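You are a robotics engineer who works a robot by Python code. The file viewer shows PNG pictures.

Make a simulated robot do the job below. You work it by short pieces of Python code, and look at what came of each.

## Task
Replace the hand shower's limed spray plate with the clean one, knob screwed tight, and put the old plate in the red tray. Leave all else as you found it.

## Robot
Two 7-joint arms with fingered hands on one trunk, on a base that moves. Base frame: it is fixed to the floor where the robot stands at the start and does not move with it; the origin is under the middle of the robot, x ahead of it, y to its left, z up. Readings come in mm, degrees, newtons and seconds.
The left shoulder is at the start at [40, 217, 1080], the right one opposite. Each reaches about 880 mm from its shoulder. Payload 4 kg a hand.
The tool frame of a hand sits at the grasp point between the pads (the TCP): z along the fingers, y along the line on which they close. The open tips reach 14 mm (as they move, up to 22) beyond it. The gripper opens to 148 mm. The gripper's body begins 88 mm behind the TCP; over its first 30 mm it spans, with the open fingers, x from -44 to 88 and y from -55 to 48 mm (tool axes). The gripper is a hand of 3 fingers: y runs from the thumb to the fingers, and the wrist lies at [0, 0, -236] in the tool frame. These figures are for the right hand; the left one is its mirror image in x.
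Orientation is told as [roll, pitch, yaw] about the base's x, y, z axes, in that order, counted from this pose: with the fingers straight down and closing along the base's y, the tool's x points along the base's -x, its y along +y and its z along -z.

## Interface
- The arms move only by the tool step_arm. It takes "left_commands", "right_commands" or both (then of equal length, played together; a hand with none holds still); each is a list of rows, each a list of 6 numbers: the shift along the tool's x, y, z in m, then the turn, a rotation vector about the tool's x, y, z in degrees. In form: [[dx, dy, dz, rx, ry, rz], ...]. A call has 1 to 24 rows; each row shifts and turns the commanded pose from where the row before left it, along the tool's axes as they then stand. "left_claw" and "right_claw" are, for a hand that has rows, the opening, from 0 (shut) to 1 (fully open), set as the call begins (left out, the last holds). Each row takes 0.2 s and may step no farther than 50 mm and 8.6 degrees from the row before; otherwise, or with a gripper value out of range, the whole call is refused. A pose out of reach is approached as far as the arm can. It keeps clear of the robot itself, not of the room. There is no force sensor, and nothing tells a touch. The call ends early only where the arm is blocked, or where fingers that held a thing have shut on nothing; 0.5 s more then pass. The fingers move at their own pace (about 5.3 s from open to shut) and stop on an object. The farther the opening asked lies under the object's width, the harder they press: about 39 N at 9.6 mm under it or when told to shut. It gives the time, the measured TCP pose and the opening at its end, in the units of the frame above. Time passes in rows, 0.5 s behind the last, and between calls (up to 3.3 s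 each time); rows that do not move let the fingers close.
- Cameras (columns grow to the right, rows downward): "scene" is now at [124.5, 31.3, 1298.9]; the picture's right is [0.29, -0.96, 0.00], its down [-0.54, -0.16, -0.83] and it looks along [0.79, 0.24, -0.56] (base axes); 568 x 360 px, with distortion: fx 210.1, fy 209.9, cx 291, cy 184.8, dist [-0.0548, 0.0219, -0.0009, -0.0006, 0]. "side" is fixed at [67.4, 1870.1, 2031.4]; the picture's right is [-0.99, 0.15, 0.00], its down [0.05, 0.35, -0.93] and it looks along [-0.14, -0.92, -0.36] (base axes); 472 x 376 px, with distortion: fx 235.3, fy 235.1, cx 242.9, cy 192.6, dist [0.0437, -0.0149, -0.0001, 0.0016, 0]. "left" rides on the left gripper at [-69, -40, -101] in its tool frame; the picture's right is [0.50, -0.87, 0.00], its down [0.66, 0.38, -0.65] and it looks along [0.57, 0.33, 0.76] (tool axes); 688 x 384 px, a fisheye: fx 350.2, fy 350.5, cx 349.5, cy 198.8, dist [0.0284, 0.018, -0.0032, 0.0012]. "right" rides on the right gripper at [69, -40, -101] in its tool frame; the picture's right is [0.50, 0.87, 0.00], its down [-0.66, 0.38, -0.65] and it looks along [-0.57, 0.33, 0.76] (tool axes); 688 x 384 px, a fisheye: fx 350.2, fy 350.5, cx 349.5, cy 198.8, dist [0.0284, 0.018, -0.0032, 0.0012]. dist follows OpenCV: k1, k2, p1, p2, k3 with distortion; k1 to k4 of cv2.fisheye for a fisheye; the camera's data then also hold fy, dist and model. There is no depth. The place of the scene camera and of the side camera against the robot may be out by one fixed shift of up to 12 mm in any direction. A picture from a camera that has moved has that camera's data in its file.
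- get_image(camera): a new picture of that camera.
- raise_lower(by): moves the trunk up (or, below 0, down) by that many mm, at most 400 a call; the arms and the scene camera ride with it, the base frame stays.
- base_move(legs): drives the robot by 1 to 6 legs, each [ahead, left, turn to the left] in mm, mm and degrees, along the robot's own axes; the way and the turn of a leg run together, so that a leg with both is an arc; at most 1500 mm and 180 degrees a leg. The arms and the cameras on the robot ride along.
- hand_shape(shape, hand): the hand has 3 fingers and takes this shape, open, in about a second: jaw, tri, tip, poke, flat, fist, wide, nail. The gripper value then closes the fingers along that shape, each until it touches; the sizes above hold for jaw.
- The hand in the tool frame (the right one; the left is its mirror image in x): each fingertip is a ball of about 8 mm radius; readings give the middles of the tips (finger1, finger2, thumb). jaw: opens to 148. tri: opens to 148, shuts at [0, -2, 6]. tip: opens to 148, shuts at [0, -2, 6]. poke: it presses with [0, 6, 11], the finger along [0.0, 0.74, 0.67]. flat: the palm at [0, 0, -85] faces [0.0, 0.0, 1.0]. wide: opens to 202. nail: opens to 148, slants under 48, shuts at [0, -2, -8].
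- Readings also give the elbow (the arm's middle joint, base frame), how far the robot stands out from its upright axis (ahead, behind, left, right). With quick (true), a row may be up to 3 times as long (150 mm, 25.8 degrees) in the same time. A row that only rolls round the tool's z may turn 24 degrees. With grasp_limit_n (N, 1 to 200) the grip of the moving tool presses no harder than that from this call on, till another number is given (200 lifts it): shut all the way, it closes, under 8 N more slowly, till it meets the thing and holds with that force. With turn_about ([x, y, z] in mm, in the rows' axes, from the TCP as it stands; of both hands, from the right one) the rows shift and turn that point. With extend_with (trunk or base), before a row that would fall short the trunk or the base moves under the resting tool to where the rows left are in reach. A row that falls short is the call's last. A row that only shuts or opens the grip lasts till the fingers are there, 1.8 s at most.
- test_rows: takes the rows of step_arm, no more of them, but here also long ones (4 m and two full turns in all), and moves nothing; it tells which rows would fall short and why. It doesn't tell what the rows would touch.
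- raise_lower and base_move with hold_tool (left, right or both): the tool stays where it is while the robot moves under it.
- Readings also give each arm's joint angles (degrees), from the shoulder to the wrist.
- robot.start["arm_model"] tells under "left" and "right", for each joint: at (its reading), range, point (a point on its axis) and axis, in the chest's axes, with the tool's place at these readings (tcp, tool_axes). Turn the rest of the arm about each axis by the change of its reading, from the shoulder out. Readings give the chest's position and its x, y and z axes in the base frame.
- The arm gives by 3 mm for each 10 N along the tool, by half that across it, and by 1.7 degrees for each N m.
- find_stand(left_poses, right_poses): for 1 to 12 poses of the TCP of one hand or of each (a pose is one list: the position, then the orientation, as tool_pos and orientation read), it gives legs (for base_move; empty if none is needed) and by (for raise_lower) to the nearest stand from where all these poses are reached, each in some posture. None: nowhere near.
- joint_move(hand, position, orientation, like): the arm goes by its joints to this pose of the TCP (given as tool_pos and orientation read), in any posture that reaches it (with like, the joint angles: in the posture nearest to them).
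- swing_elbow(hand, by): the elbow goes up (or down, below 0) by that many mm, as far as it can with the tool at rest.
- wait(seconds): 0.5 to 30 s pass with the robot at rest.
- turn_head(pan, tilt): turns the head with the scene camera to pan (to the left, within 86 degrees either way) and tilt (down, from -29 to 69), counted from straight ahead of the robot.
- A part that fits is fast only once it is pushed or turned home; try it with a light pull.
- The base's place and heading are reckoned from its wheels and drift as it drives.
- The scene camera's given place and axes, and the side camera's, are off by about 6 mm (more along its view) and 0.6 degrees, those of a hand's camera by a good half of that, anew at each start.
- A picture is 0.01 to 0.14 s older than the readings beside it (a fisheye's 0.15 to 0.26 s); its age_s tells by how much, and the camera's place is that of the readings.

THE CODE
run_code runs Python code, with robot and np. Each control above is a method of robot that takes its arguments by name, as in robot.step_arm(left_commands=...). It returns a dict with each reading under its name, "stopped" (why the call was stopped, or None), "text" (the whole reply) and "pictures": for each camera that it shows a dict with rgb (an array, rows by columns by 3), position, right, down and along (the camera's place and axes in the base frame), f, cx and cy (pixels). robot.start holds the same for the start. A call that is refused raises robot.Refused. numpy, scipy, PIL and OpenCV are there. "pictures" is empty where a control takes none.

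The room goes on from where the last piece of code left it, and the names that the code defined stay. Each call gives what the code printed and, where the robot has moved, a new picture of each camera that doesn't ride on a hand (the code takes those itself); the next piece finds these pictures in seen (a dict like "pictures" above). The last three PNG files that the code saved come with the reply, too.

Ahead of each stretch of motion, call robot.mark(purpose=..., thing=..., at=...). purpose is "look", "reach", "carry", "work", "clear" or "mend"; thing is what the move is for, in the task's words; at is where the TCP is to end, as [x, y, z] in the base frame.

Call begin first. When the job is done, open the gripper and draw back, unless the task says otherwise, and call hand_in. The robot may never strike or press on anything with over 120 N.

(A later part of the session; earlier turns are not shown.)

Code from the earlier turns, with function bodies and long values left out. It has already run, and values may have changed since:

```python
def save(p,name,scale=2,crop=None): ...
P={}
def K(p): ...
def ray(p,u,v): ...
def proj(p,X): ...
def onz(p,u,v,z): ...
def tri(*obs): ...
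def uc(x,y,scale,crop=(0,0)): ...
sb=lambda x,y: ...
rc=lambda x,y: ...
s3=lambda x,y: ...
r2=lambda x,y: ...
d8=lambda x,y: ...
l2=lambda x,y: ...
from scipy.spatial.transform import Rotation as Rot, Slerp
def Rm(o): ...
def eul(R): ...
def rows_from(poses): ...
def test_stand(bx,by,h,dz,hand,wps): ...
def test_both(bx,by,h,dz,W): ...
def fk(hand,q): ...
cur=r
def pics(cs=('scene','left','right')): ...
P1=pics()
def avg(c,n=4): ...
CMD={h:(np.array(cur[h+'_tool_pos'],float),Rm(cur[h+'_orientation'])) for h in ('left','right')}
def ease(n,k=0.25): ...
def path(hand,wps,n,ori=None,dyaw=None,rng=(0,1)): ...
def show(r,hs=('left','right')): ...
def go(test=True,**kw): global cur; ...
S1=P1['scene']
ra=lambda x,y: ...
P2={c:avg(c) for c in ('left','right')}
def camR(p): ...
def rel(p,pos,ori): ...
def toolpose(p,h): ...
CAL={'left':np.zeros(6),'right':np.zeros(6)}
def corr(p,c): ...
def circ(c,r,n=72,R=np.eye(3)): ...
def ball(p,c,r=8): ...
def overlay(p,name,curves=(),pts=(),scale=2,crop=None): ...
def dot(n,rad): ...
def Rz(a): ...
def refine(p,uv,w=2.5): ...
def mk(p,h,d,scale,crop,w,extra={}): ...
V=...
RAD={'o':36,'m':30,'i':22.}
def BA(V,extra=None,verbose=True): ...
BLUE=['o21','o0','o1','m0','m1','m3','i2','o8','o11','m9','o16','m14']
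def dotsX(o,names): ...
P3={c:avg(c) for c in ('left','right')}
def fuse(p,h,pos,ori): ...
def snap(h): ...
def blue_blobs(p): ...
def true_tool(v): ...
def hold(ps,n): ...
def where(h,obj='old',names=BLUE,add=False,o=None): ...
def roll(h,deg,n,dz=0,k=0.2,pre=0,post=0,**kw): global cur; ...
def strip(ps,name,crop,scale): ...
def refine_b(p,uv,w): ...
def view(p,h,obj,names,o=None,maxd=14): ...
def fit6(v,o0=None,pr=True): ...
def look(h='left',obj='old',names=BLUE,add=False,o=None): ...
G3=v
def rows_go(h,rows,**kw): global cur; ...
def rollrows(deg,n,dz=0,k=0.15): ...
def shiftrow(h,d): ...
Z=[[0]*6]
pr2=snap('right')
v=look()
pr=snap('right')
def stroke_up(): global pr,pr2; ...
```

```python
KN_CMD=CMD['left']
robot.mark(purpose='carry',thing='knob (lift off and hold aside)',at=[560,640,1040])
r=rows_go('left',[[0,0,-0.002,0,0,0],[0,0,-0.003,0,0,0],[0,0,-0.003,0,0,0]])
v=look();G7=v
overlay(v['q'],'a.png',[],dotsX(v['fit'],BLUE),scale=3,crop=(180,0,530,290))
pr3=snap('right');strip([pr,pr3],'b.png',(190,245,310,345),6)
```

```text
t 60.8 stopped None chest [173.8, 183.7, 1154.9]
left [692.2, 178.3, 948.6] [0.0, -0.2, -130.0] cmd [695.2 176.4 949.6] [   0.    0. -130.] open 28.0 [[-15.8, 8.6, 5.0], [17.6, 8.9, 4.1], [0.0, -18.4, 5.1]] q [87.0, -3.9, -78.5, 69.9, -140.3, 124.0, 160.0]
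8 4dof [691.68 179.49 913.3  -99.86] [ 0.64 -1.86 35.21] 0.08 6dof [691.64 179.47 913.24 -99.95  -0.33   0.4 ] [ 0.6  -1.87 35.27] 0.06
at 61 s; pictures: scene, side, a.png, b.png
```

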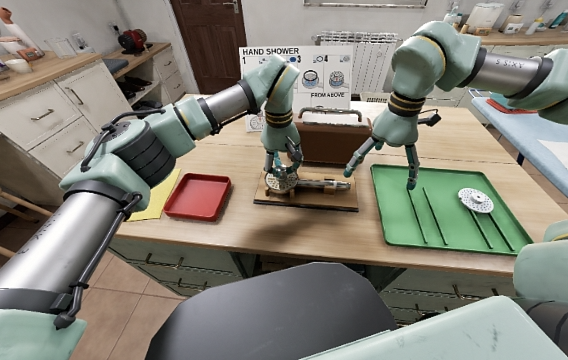

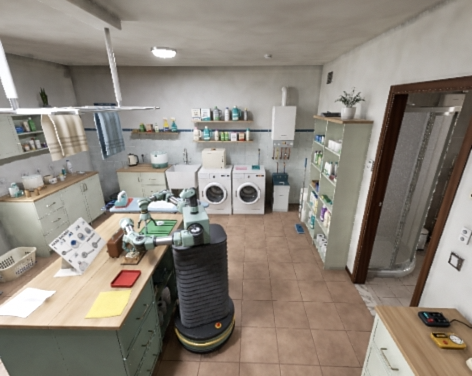

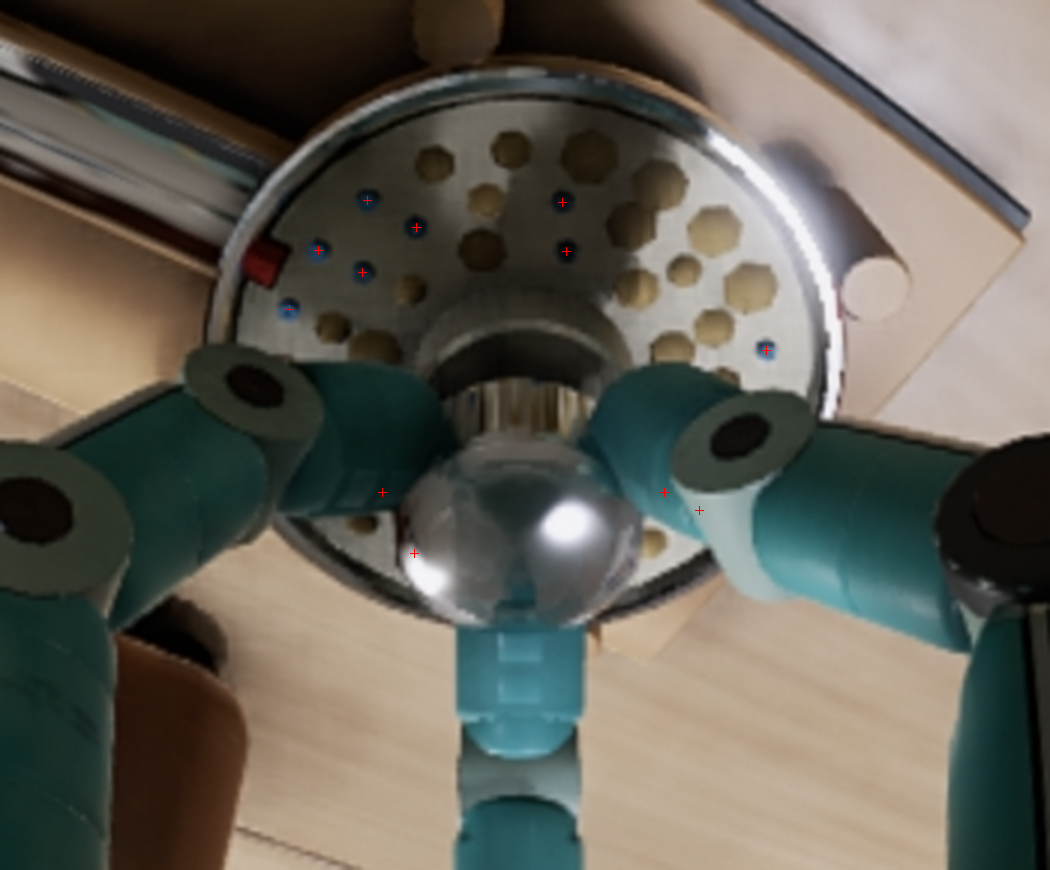

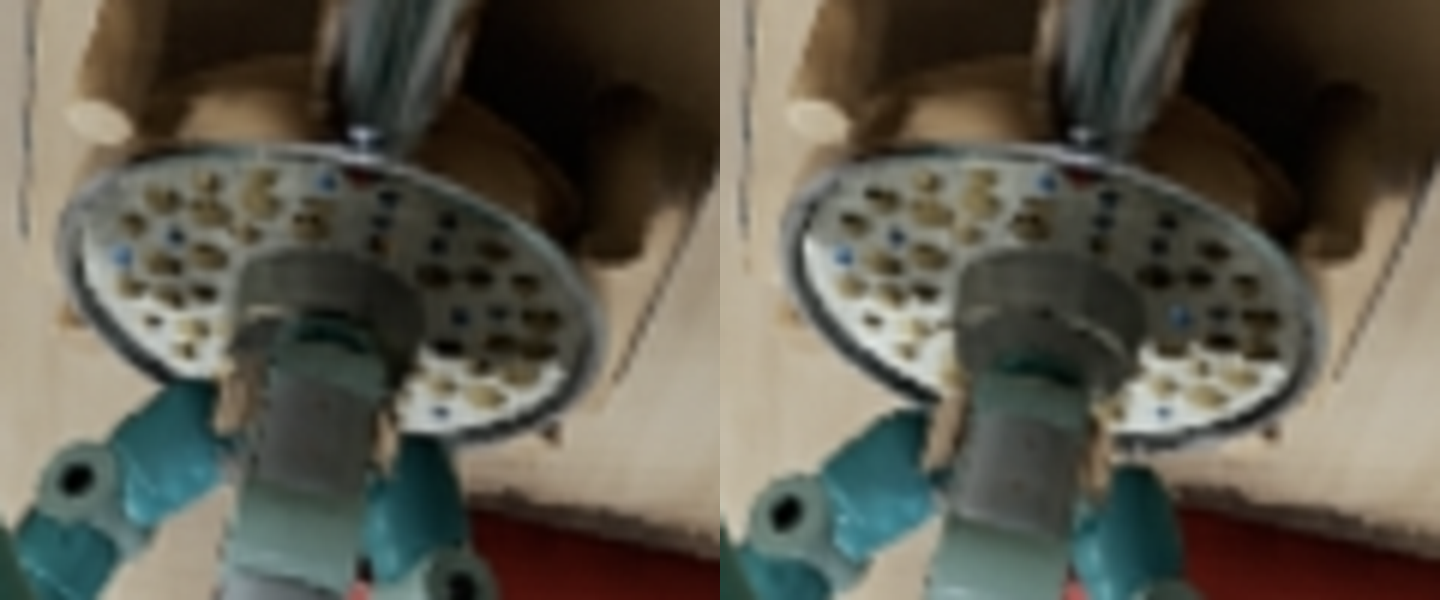

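```python
for w in V[4:]: w['loose']=np.array([2,2,2,3,3,8])
BA(V)
q=corr(P['right'],CAL['right'])
dd=dict(o21=(755,716),o0=(738,791),o1=(702,845),o2=(649,880),o3=(586,889),o4=(515,877),o5=(446,843),o6=(378,787),o7=(320,715),o8=(274,635),o9=(246,547),o10=(238,463),o11=(249,386),o12=(281,321),o13=(331,280),o14=(394,262),o15=(468,273),o16=(544,307),o17=(619,367),o18=(678,444),o19=(724,537),o20=(749,629))
pts=np.array([onz(q,*uc(*xy,12,(5,45)),890) for xy in dd.values()]);c=pts.mean(0)
print(c,np.linalg.norm(pts-c,axis=1).mean(),np.degrees(np.arctan2(*(pts-c)[:,1::-1].T)))
n=onz(q,*uc(800,785,12,(5,45)),890)-c;print(n,np.degrees(np.arctan2(n[1],n[0])))
S2=P2['scene']
for z in (885,895):
    c=onz(S2,*uc(535,305,16,(445,178)),z+11);n=onz(S2,*uc(238,330,16,(445,178)),z)-c;print(c,n,np.degrees(np.arctan2(n[1],n[0])))
```

```text
left 12 rms 0.17 [ 0.37 -0.36  0.02  0.06  0.03 -0.01]
right 10 rms 0.18 [-0.07 -0.11  0.1  -0.01  0.01 -0.  ]
right 12 rms 0.13 [-0.01 -0.02 -0.12  0.01 -0.01  0.01]
left 7 rms 0.06 [-0.49 -0.71  0.1   0.03 -0.02 -0.02]
left 6 rms 0.25 [ 0.23 -0.1   0.31  0.12 -0.09  1.07]
left 10 rms 0.14 [ 0.34 -0.5  -0.3  -0.32 -0.4   0.77]
left 6 rms 0.11 [ 0.48 -0.11 -0.79 -0.01  0.13 -0.44]
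left 8 rms 0.17 [-0.11  0.77 -0.55 -0.1   0.11 -0.32]
left 8 rms 0.18 [-0.12  1.31  1.05 -0.09 -0.04  0.01]
left 7 rms 0.18 [-0.58  0.92  0.07 -0.05  0.04 -0.45]
{'left': array([ 0.52,  1.77, -0.47, -0.19, -0.29, -0.26]), 'right': array([-1.31, -2.25, -0.59, -0.12, -0.02,  0.15])} {'left': array([0.75, 1.95, 2.31, 0.12, 0.2 , 0.21]), 'right': array([1.58, 2.16, 2.83, 0.18, 0.21, 0.21])}
{'o': np.float64(36.78472250083591), 'm': np.float64(29.82672507363981), 'i': np.float64(22.84705421907787)} {'old': array([ 694.13,  178.2 ,  912.46, -100.54])} {'old': array([0.64, 0.65, 3.02, 0.25])} {'pa': array([729.07, 135.33, 910.81]), 'pb': array([646.31, 150.91, 910.88]), 'pc': array([659.66, 220.84, 910.31])}
[ 583.68 -370.85  890.  ] 35.503315987581296 [  87.98   71.43   55.39   38.56   22.34    5.55  -10.29  -26.79  -43.2
  -59.31  -75.85  -92.02 -108.31 -125.14 -141.38 -157.53 -174.03  169.66
  152.97  137.31  120.55  104.27]
[ 7.17 41.64  0.  ] 80.23413253925563
[ 601.77 -380.95  896.  ] [  6.86  45.79 -11.  ] 81.47532483490636
[ 594.82 -368.68  906.  ] [  6.88  44.53 -11.  ] 81.2152896322813
at 61 s; pictures: none, as the robot has not moved
```

```python
robot.mark(purpose='reach',thing='limed spray plate (knob held aside)',at=[693,178,927])
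p0=CMD['left'][0]
r=go(left=path('left',[p0+[0,0,80],(680,330,1050),(610,690,1010)],17,[0,0,-115]),right=path('right',[(660,60,1020),(693,178,1015),(693,178,965)],17,[0,0,90]),right_claw=48/148)
v=look('right',add=True);v['loose']=np.array([2,2,2,2,2,6]);H0=v
c=v['fit'][:3]
overlay(v['q'],'a.png',[circ(c+[0,0,-0.7],44),circ(c+[0,0,-0.7],16.5),circ(c+[0,0,11.3],16.5)],dotsX(v['fit'],BLUE),scale=4,crop=(180,0,530,290))
save(snap('left'),'left.png',1.5)
```

```text
t 65.8 stopped None chest [172.3, 187.4, 1156.5]
left [608.8, 690.9, 1009.1] [-0.3, -0.1, -115.2] cmd [ 610.  690. 1010.] [   0.    0. -115.] open 28.1 [[-16.6, 8.2, 4.7], [17.6, 8.9, 4.1], [0.0, -18.4, 5.1]] q [97.2, 58.5, -84.1, 83.0, -133.8, 128.4, 124.3]
right [694.3, 178.0, 966.8] [-0.2, 0.3, 90.0] cmd [693. 178. 965.] [ 0.  0. 90.] open 49.3 [[26.6, 15.6, 6.1], [-27.4, 15.8, 5.2], [-0.3, -31.5, 6.2]] q [98.5, 24.4, -94.1, 93.0, -117.5, 108.3, 43.1]
12 4dof [694.67 177.43 912.57 -99.95] [ 0.38  0.26 53.49] 0.56 6dof [694.67 177.43 912.55 -99.92   0.02   0.26] [ 0.37  0.26 53.51] 0.55
at 66 s; pictures: scene, side, a.png, left.png
```

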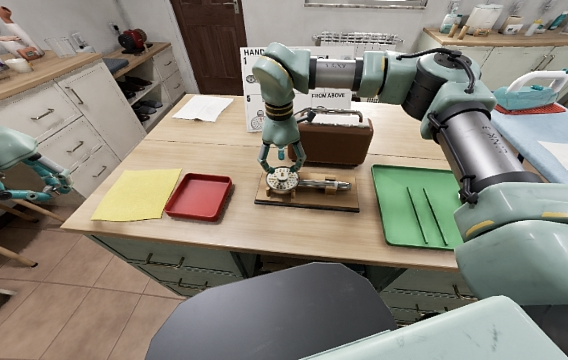

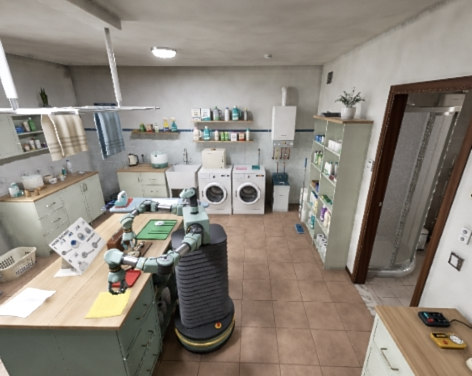

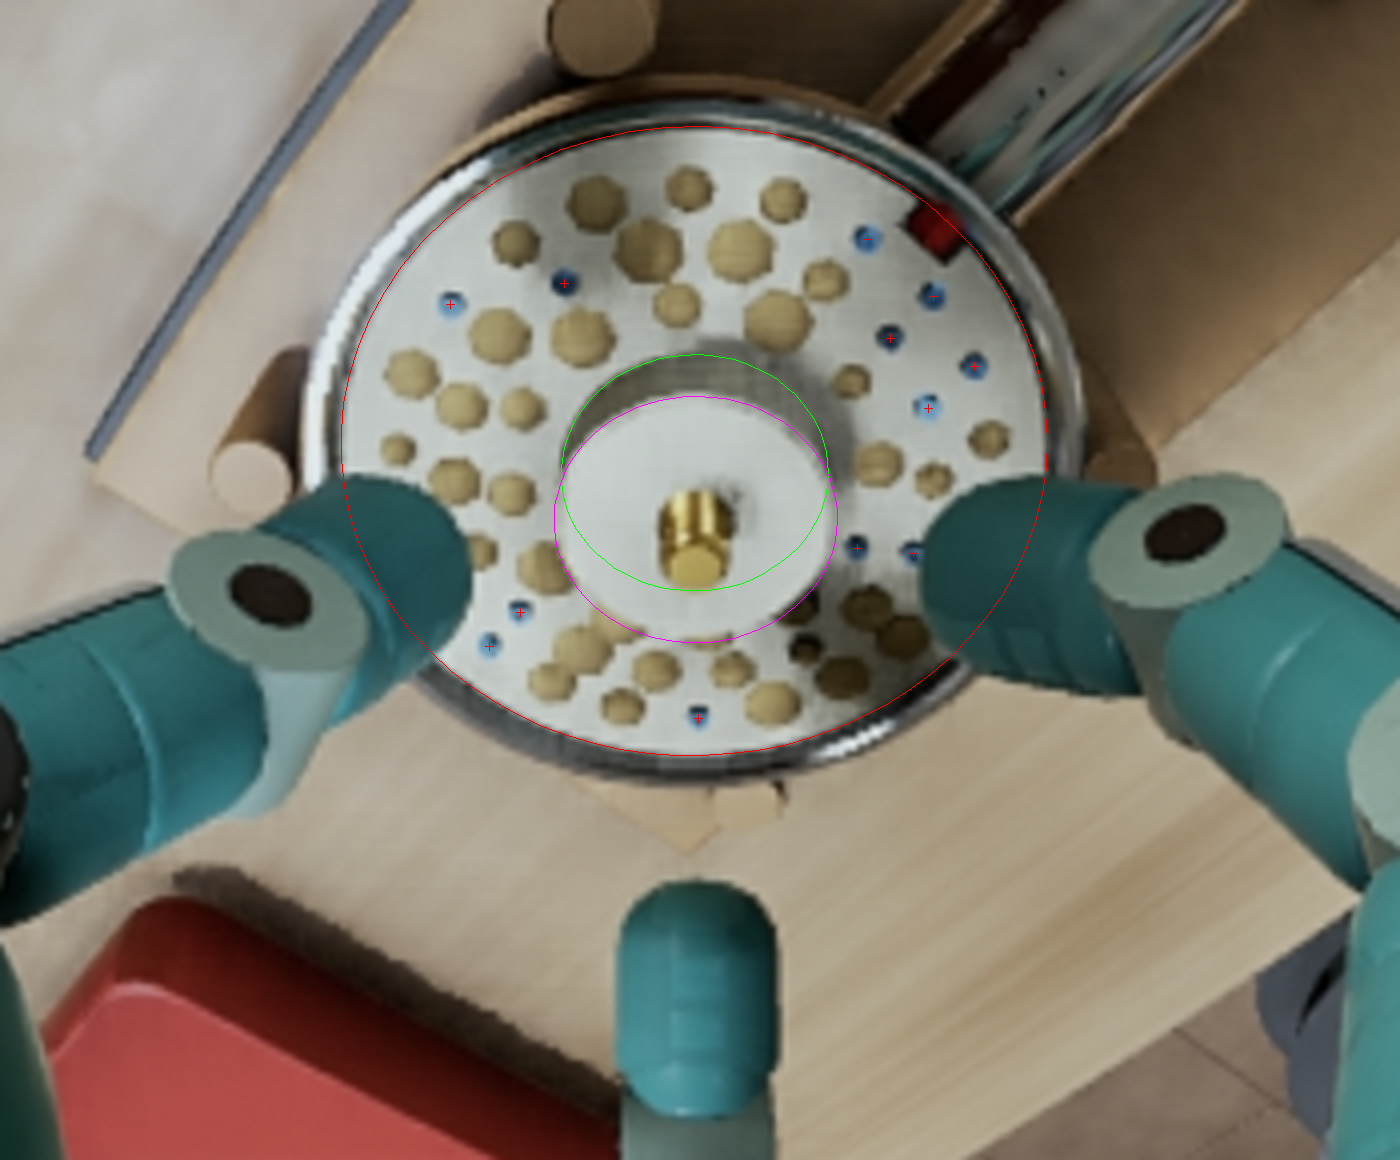

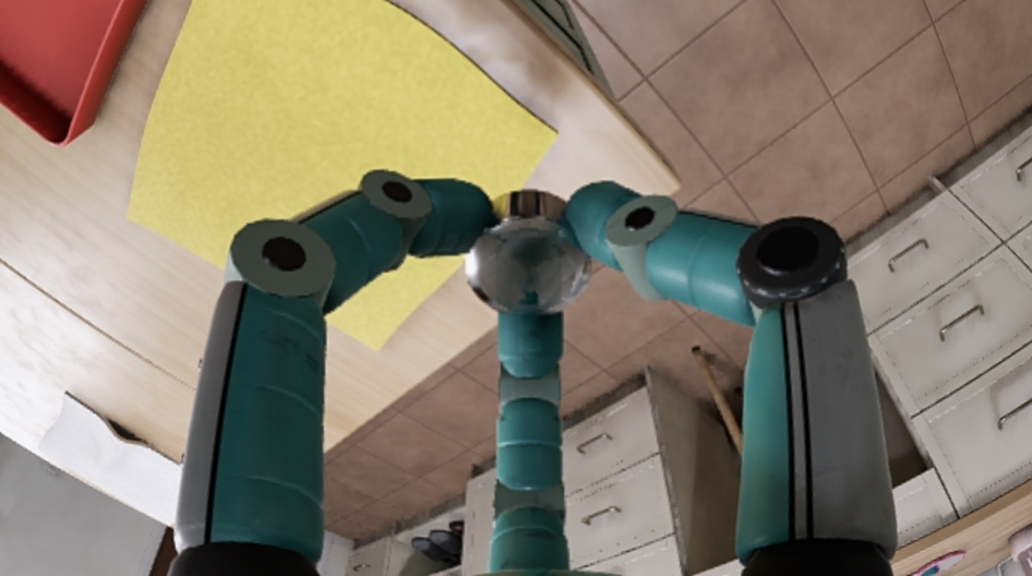

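```python
H0['dots'].pop('m3',None)
r=go(right=path('right',[CMD['right'][0]+[-0.5,-0.3,-39]],5,[0.1,-0.2,90]),right_claw=44/148)
v=look('right',add=True);v['loose']=np.array([2,2,2,2,2,6]);H1=v
c=v['fit'][:3];t,R=toolpose(v['p'],'right')
overlay(v['q'],'a.png',[circ(c+[0,0,-0.7],44),circ(c+[0,0,-0.7],16.5),circ(c+[0,0,11.3],16.5)]+[ball(v['q'],t+R@f) for f in v['p']['tips']],dotsX(v['fit'],BLUE),scale=4,crop=(180,0,530,290));
```

```text
t 67.2 stopped None chest [172.4, 187.5, 1156.5]
right [694.2, 178.1, 928.6] [-0.2, -0.1, 90.0] cmd [692.5 177.7 926. ] [ 0.1 -0.2 90. ] open 42.9 [[25.9, 15.3, 5.8], [-26.1, 15.7, 6.3], [-0.4, -29.6, 6.0]] q [94.2, 24.7, -94.7, 93.9, -119.7, 104.7, 45.6]
8 4dof [695.04 178.36 911.34 -99.99] [ 0.77 -0.46 15.96] 0.11 6dof [695.03 178.38 911.32 -99.98   0.04   0.06] [ 0.76 -0.45 15.98] 0.11
at 67 s; pictures: scene, side, a.png
```

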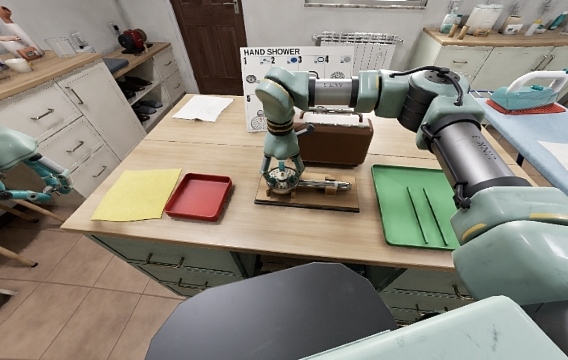

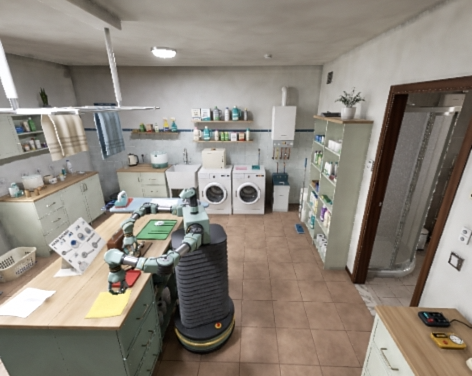

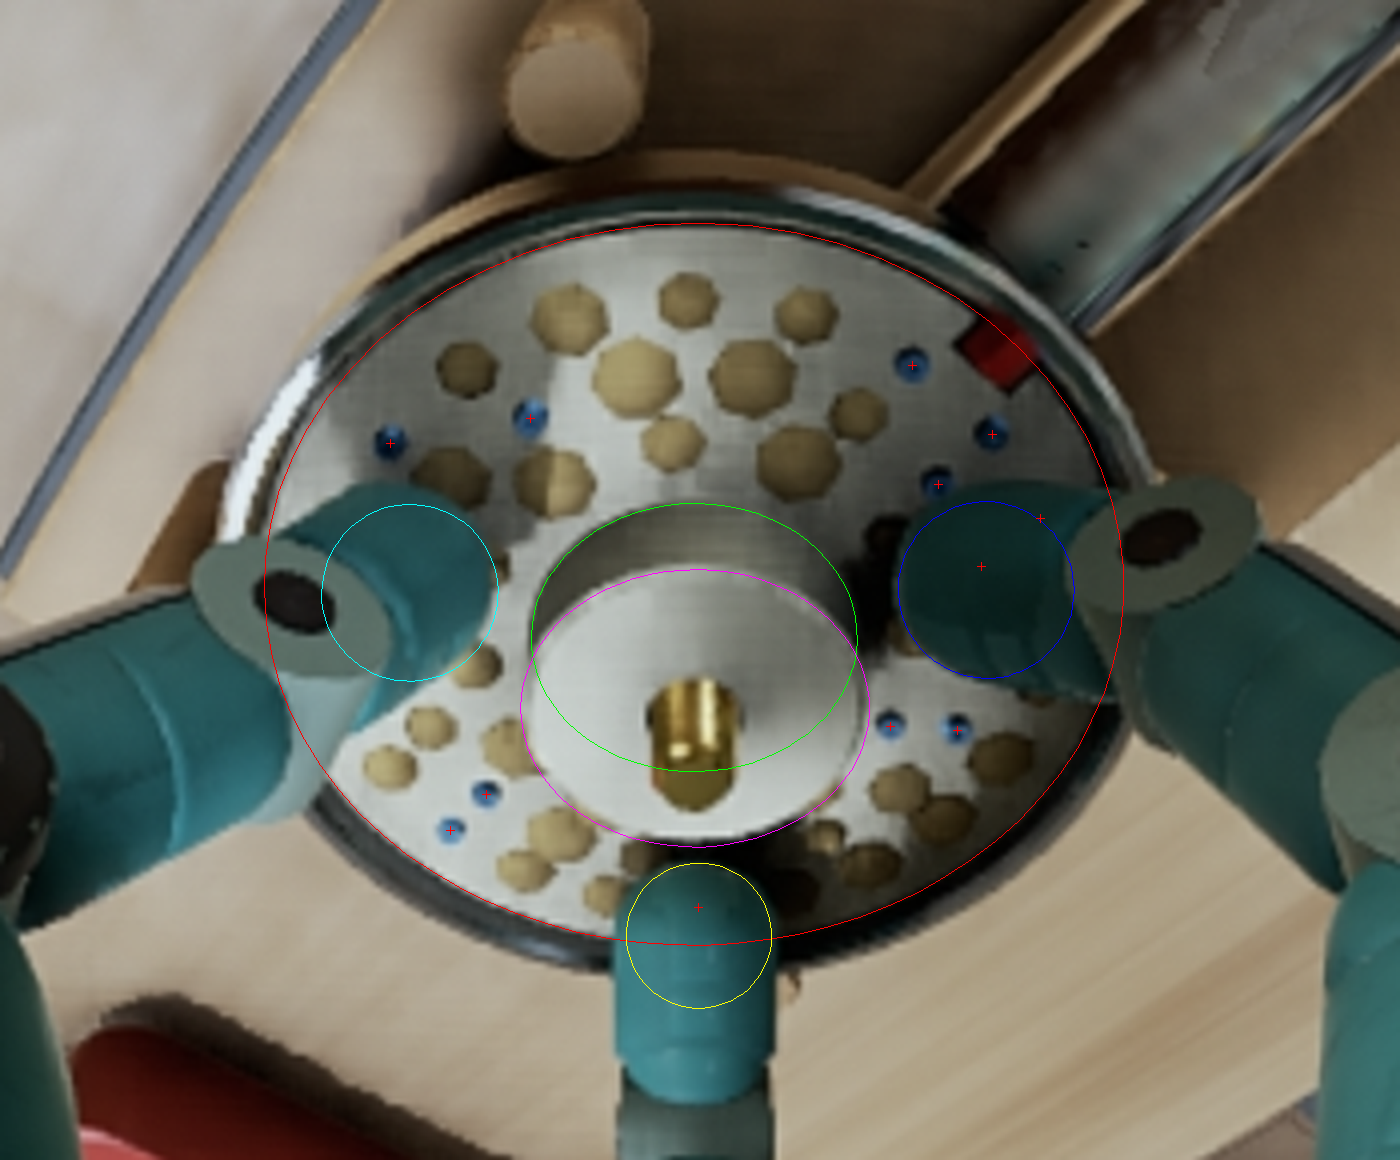

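```python
r=rows_go('right',shiftrow('right',[0.2,-0.4,-1.0])+Z*3,right_claw=18/148,grasp_limit_n=15)
v=look('right');H2=v;SEAT_CMD=CMD['right']
def ov(v,name='a.png',names=BLUE,scale=4,crop=(180,0,530,290)):
    c=v['fit'][:3];R=Rot.from_rotvec([v['fit'][4],v['fit'][5],0],degrees=True).as_matrix()
    X=c+np.array([dot(k,RAD) for k in names])@(R@Rz(v['fit'][3])).T
    overlay(v['q'],name,[circ(c+R@[0,0,-0.7],44,R=R),circ(c+R@[0,0,11],16,R=R)],X,scale=scale,crop=crop)
ov(v)
```

```text
t 68.2 stopped None chest [172.4, 187.5, 1156.5]
right [694.0, 179.0, 926.6] [-0.2, -0.1, 90.0] cmd [692.7 177.3 925. ] [ 0.1 -0.2 90. ] open 28.2 [[17.8, 11.8, 5.3], [-19.1, 11.3, 5.0], [-1.1, -21.1, 4.3]] q [94.0, 24.8, -94.8, 93.9, -119.8, 104.4, 45.5]
9 4dof [ 694.19  177.8   913.16 -100.92] [ 0.62 -0.07 12.83] 0.36 6dof [ 694.14  177.88  913.04 -100.92    0.29    0.21] [ 0.54 -0.01 12.96] 0.34
at 68 s; pictures: scene, side, a.png
```

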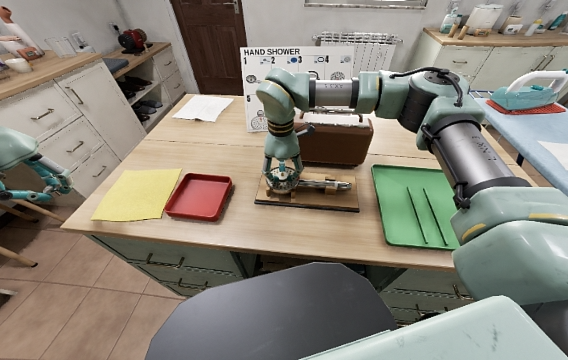

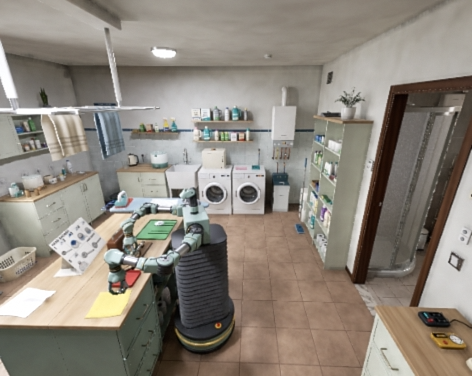

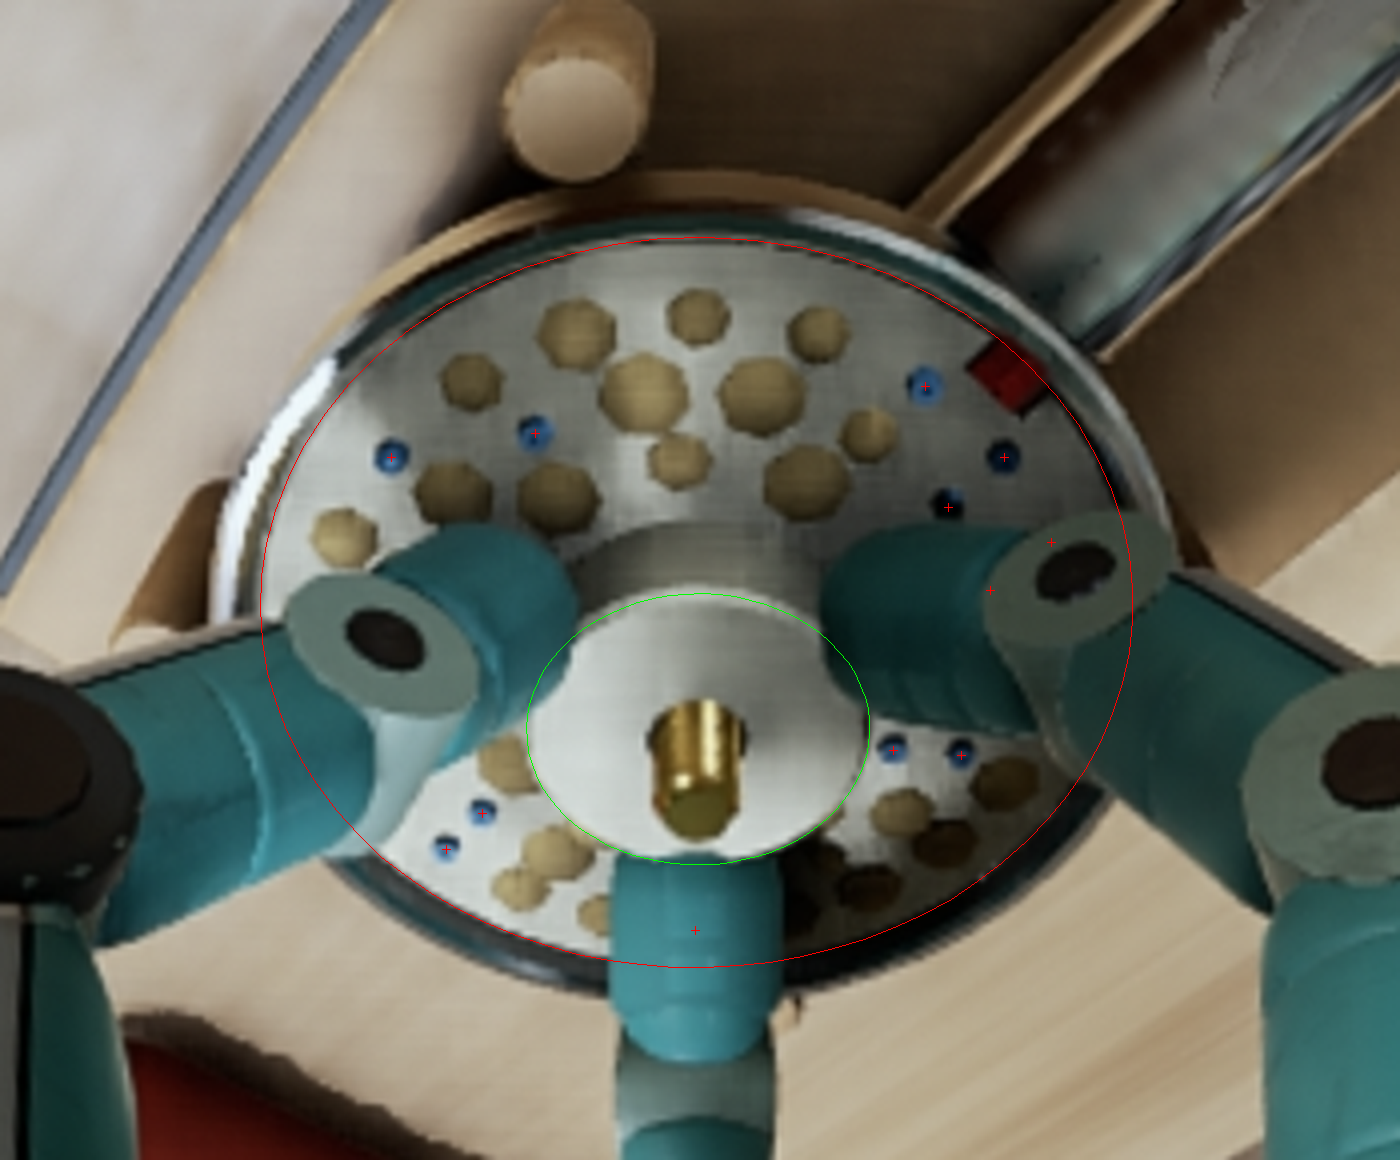

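```python
robot.mark(purpose='carry',thing='limed spray plate to the red tray',at=[680,425,893])
r=go(right=path('right',[CMD['right'][0]+[0,0,16]],5))
def held(vref,h='right'):
    t0,Ra=toolpose(vref['p'],h);t1=np.array(cur[h+'_tool_pos']);Rb=Rm(cur[h+'_orientation'])
    return np.r_[t1+Rb@Ra.T@(vref['fit'][:3]-t0),vref['fit'][3]+eul(Rb)[2]-eul(Ra)[2]]
v=look('right',o=held(H2));H3=v;ov(v)
for q in [(560,520),(695,530),(645,660),(493,637)]: print(onz(S1,*uc(*q,3),892))
for q in [(712,443),(908,330),(995,462),(828,548)]: print(onz(V[2]['q'],*uc(*q,2),892))
```

```text
t 69.6 stopped None chest [172.3, 187.4, 1156.5]
right [693.1, 178.3, 942.1] [-0.3, -0.1, 90.0] cmd [692.7 177.3 941. ] [ 0.1 -0.2 90. ] open 28.2 [[17.8, 11.8, 5.3], [-18.4, 9.8, 5.0], [0.0, -21.2, 5.7]] q [95.7, 24.9, -94.4, 94.1, -118.9, 105.7, 44.9]
9 4dof [ 693.85  177.2   929.17 -101.25] [ 0.63 -0.04 12.73] 0.3 6dof [ 693.75  177.38  928.91 -101.19    0.51    0.82] [ 0.45  0.06 12.98] 0.11
[768.06 472.93 892.  ]
[742.37 329.59 892.  ]
[588.56 355.74 892.  ]
[622.22 496.27 892.  ]
[726.24 333.32 892.  ]
[586.74 362.96 892.  ]
[616.98 499.86 892.  ]
[756.48 474.25 892.  ]
at 70 s; pictures: scene, side, a.png
```

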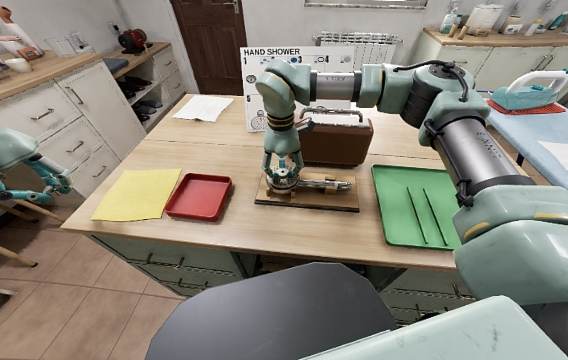

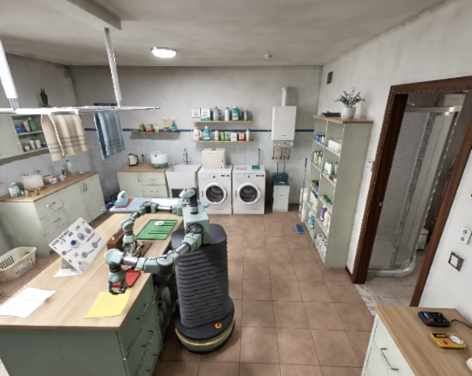

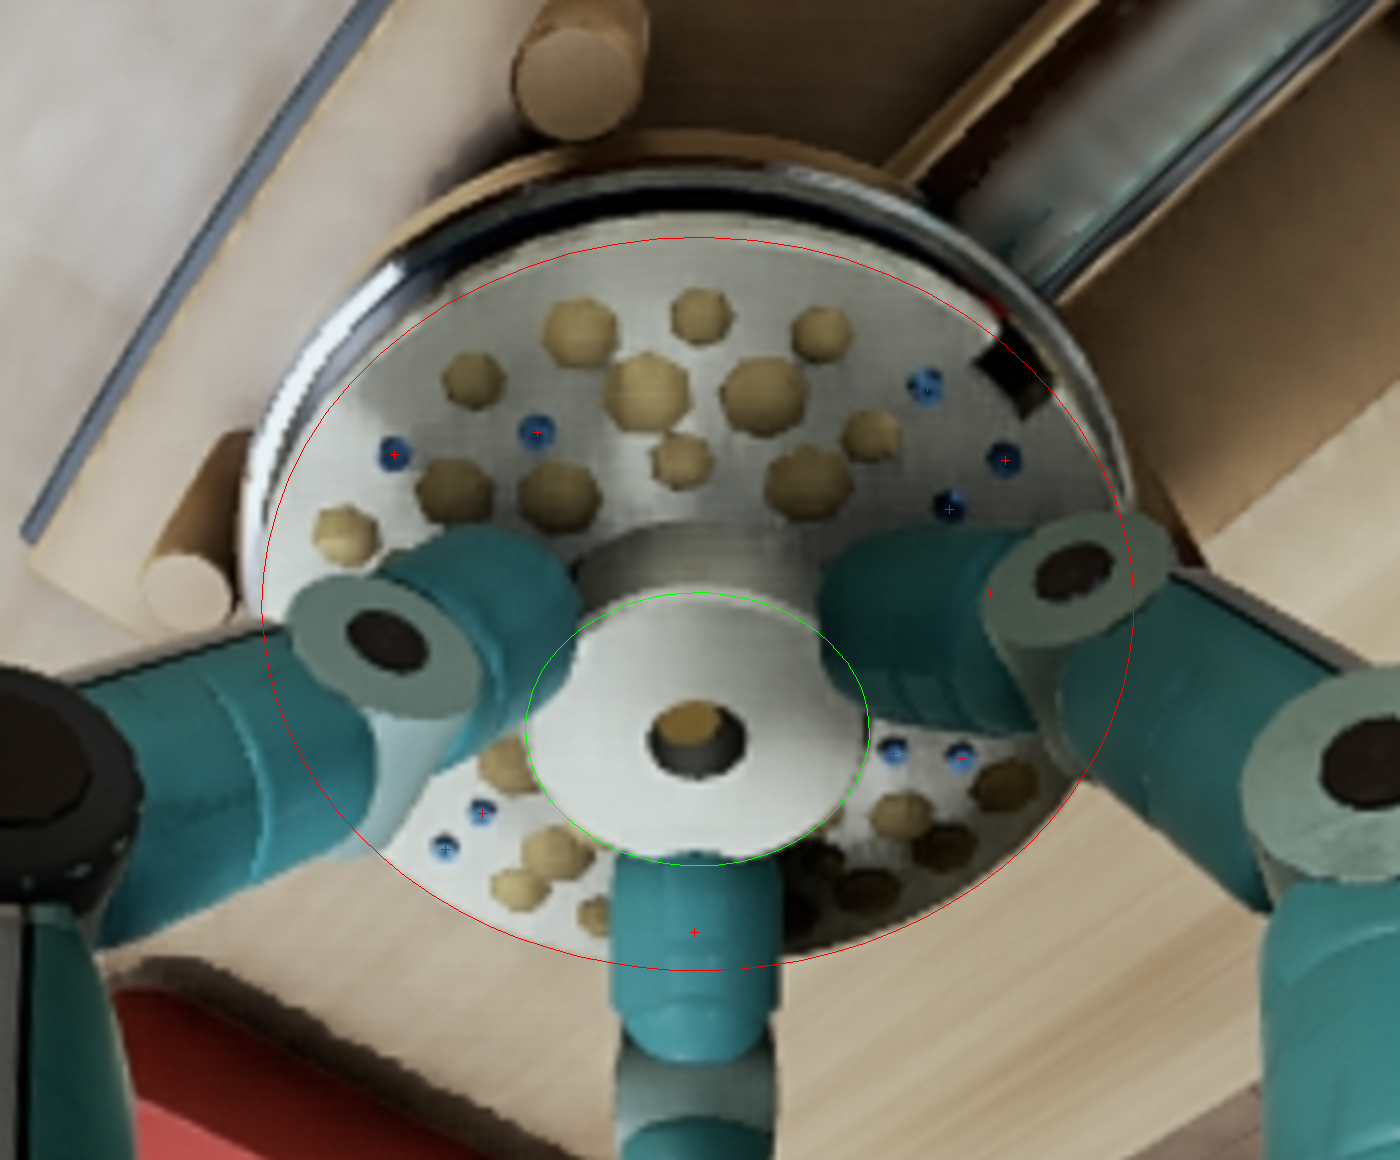

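```python
print('board corner',tri((V[2]['q'],*uc(710,274,2)),(H0['q'],*uc(84,449,4,(180,0)))))
def poly(hand,segs,n,ori=None,dyaw=None,rng=(0,1),k=0.3):
    """segs: list of Bezier segments (each a list of control points after its start)"""
    p0,Ra=CMD[hand];B=[p0];s0=p0
    for sg in segs:
        C=[s0]+[np.array(w,float) for w in sg]
        for t in np.linspace(0,1,100)[1:]:
            c=list(C)
            while len(c)>1: c=[(1-t)*a+t*b for a,b in zip(c[:-1],c[1:])]
            B.append(c[0])
        s0=C[-1]
    B=np.array(B);Ls=np.r_[0,np.cumsum(np.linalg.norm(np.diff(B,axis=0),axis=1)+1e-9)]
    e0=eul(Ra); e1=e0.copy() if ori is None else np.array(ori,float)
    de=e1-e0; de[2]=(de[2]+180)%360-180
    if dyaw is not None: de[2]+=360*round((dyaw-de[2])/360)
    out=[(p0,Ra)]
    for s in ease(n,k):
        u=np.clip((s-rng[0])/(rng[1]-rng[0]),0,1)
        out.append((np.array([np.interp(s*Ls[-1],Ls,B[:,i]) for i in range(3)]),Rm(e0+u*de)))
    return out
p0=CMD['right'][0]
ps=poly('right',[[p0+[0,0,28]],[p0+[0,0,65],(671,415,1010),(671,415,912)]],15,[0,0,105],rng=(0.12,0.95))
print(np.array([p for p,_ in ps]))
r=go(right=ps)
v=look('right',o=held(H3));H4=v
save(v['p'],'a.png',2)
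s=avg('scene');save(s,'b.png',12,(245,155,325,215))
```

```text
board corner (array([805.8 , 406.14, 566.43]), [34.0, 34.0])
[[692.7  177.3  941.  ]
 [692.7  177.3  947.92]
 [692.7  177.3  960.74]
 [692.24 182.29 977.77]
 [690.2  204.64 987.38]
 [687.83 230.66 991.74]
 [685.42 257.01 993.13]
 [683.01 283.4  992.29]
 [680.62 309.62 989.32]
 [678.26 335.48 984.01]
 [675.97 360.56 975.81]
 [673.83 383.98 963.66]
 [672.16 402.26 947.43]
 [671.31 411.58 931.33]
 [671.04 414.58 918.9 ]
 [671.   415.   912.  ]]
t 73.3 stopped None chest [173.2, 188.5, 1156.1]
right [673.6, 416.8, 914.1] [-0.4, 0.1, 105.1] cmd [671. 415. 912.] [  0.   0. 105.] open 28.2 [[17.8, 11.8, 5.3], [-18.4, 9.8, 5.0], [-0.3, -21.1, 5.0]] q [93.0, -14.6, -97.8, 50.9, -114.7, 102.4, 27.5]
9 4dof [674.01 416.97 900.35 -86.19] [ 0.56  0.05 12.96] 0.16 6dof [673.99 416.99 900.33 -86.17   0.02   0.12] [ 0.54  0.06 12.98] 0.16
at 73 s; pictures: scene, side, a.png, b.png
```

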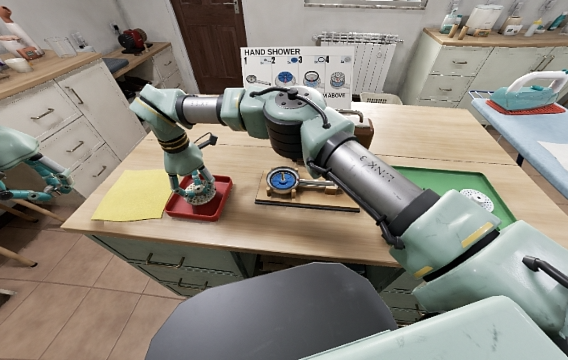

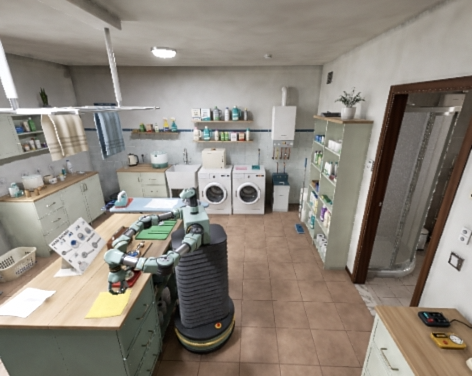

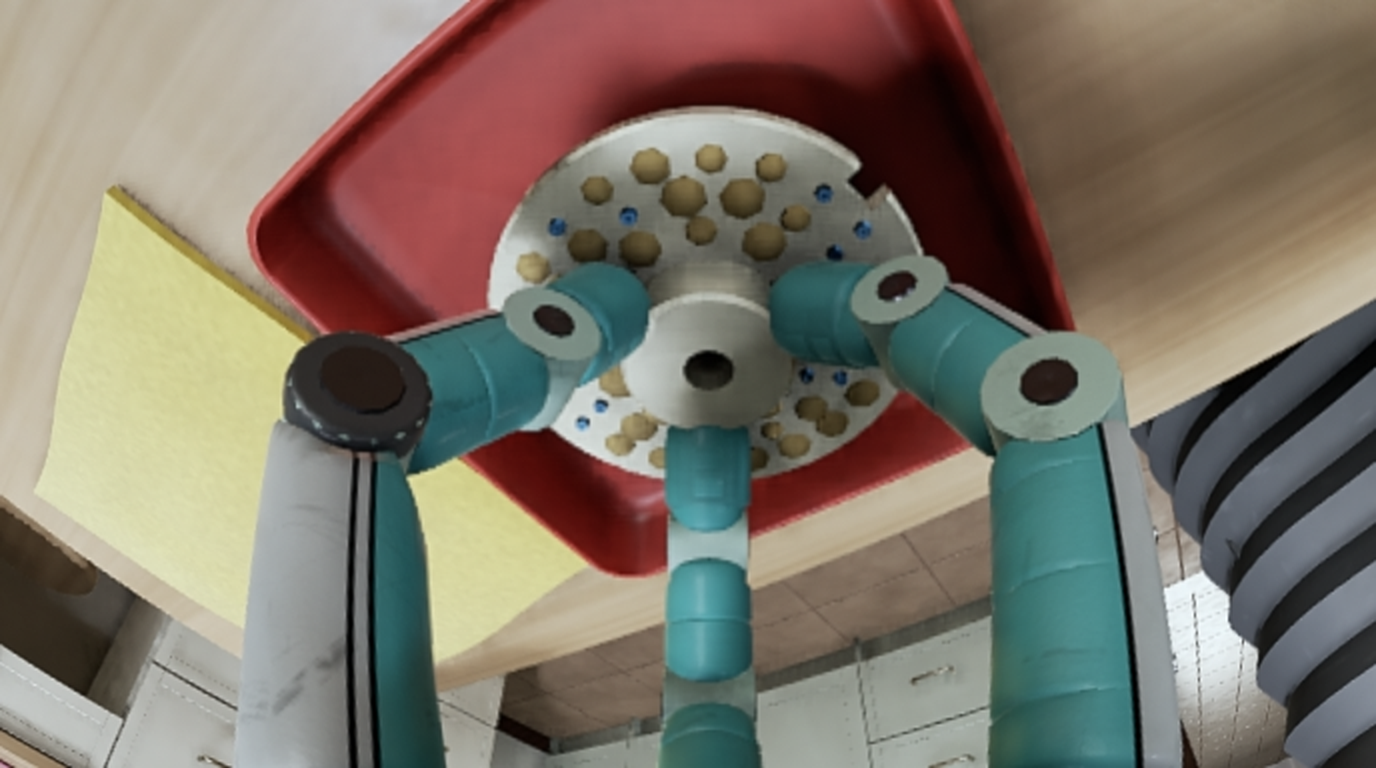

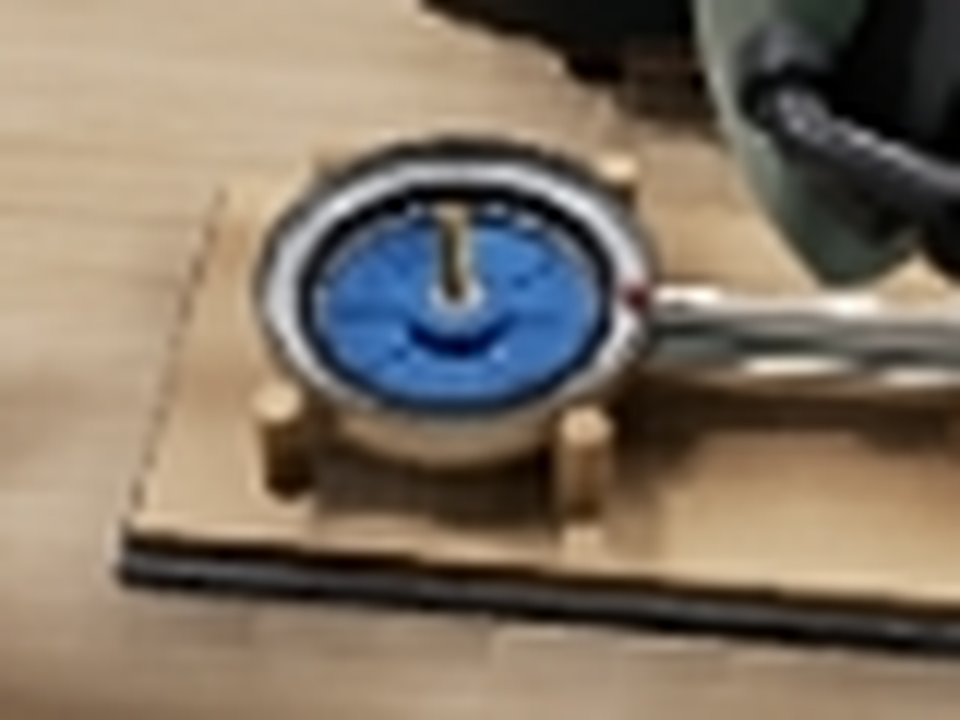

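```python
ql=corr(snap('left'),CAL['left']);qr=H4['q']
print(tri((ql,*uc(128,218,1.5)),(qr,*uc(108,189,2)),(V[2]['q'],*uc(810,568,2)),(V[0]['q'],*uc(610,640,2))))
print(tri((ql,*uc(378,348,1.5)),(qr,*uc(35,490,2)),(V[2]['q'],*uc(935,636,2))))
print('board near-left bottom',tri((V[2]['q'],*uc(710,274,2)),(G3['q'],*uc(1388,283,4,(180,0)))))
print('tray rim far-left',tri((ql,*uc(68,146,1.5)),(qr,*uc(248,232,2)),(V[2]['q'],*uc(828,545,2))))
print('table corner',tri((ql,*uc(681,190,1.5)),(corr(P1['left'],CAL['left']),*uc(354,130,2))))
overlay(qr,'a.png',[circ([674,417,z],44) for z in (895,875,865)],scale=4,crop=(180,0,530,200));
```

```text
(array([811.44, 514.52, 863.38]), [1.1, 1.3, 1.3, 1.0])
(array([818.52, 710.7 , 863.24]), [1.0, 1.8, 1.1])
board near-left bottom (array([643.02, 262.83, 868.73]), [1.2, 1.2])
tray rim far-left (array([760.77, 477.22, 885.5 ]), [0.8, 2.0, 1.9])
table corner (array([608.21, 797.4 , 858.54]), [1.0, 1.0])
at 73 s; pictures: a.png
```

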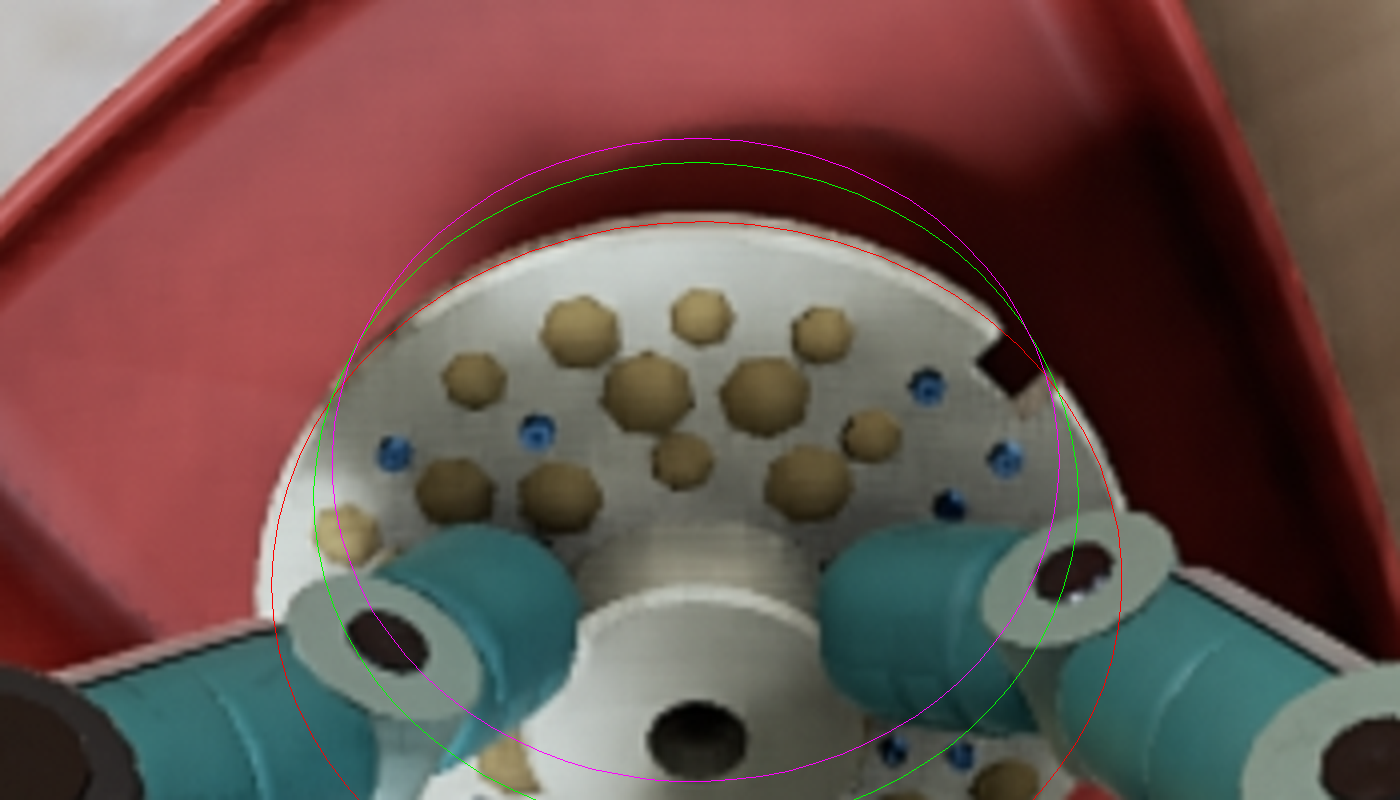

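```python
r=go(right=path('right',[CMD['right'][0]+[1,2,-28.5]],5))
v=look('right',o=held(H3));H5=v
save(v['p'],'a.png',2)
```

```text
t 74.8 stopped None chest [173.3, 188.4, 1156.1]
right [673.5, 417.9, 883.9] [-0.4, 0.1, 105.1] cmd [672.  417.  883.5] [  0.   0. 105.] open 28.2 [[17.8, 11.8, 5.3], [-18.4, 9.8, 5.0], [-0.3, -21.1, 5.0]] q [90.1, -15.1, -98.7, 49.7, -115.5, 99.9, 28.1]
9 4dof [673.84 416.98 871.02 -86.13] [ 0.58  0.04 12.9 ] 0.16 6dof [673.81 417.   870.98 -86.14   0.09   0.07] [ 0.56  0.05 12.94] 0.16
at 75 s; pictures: scene, side, a.png
```

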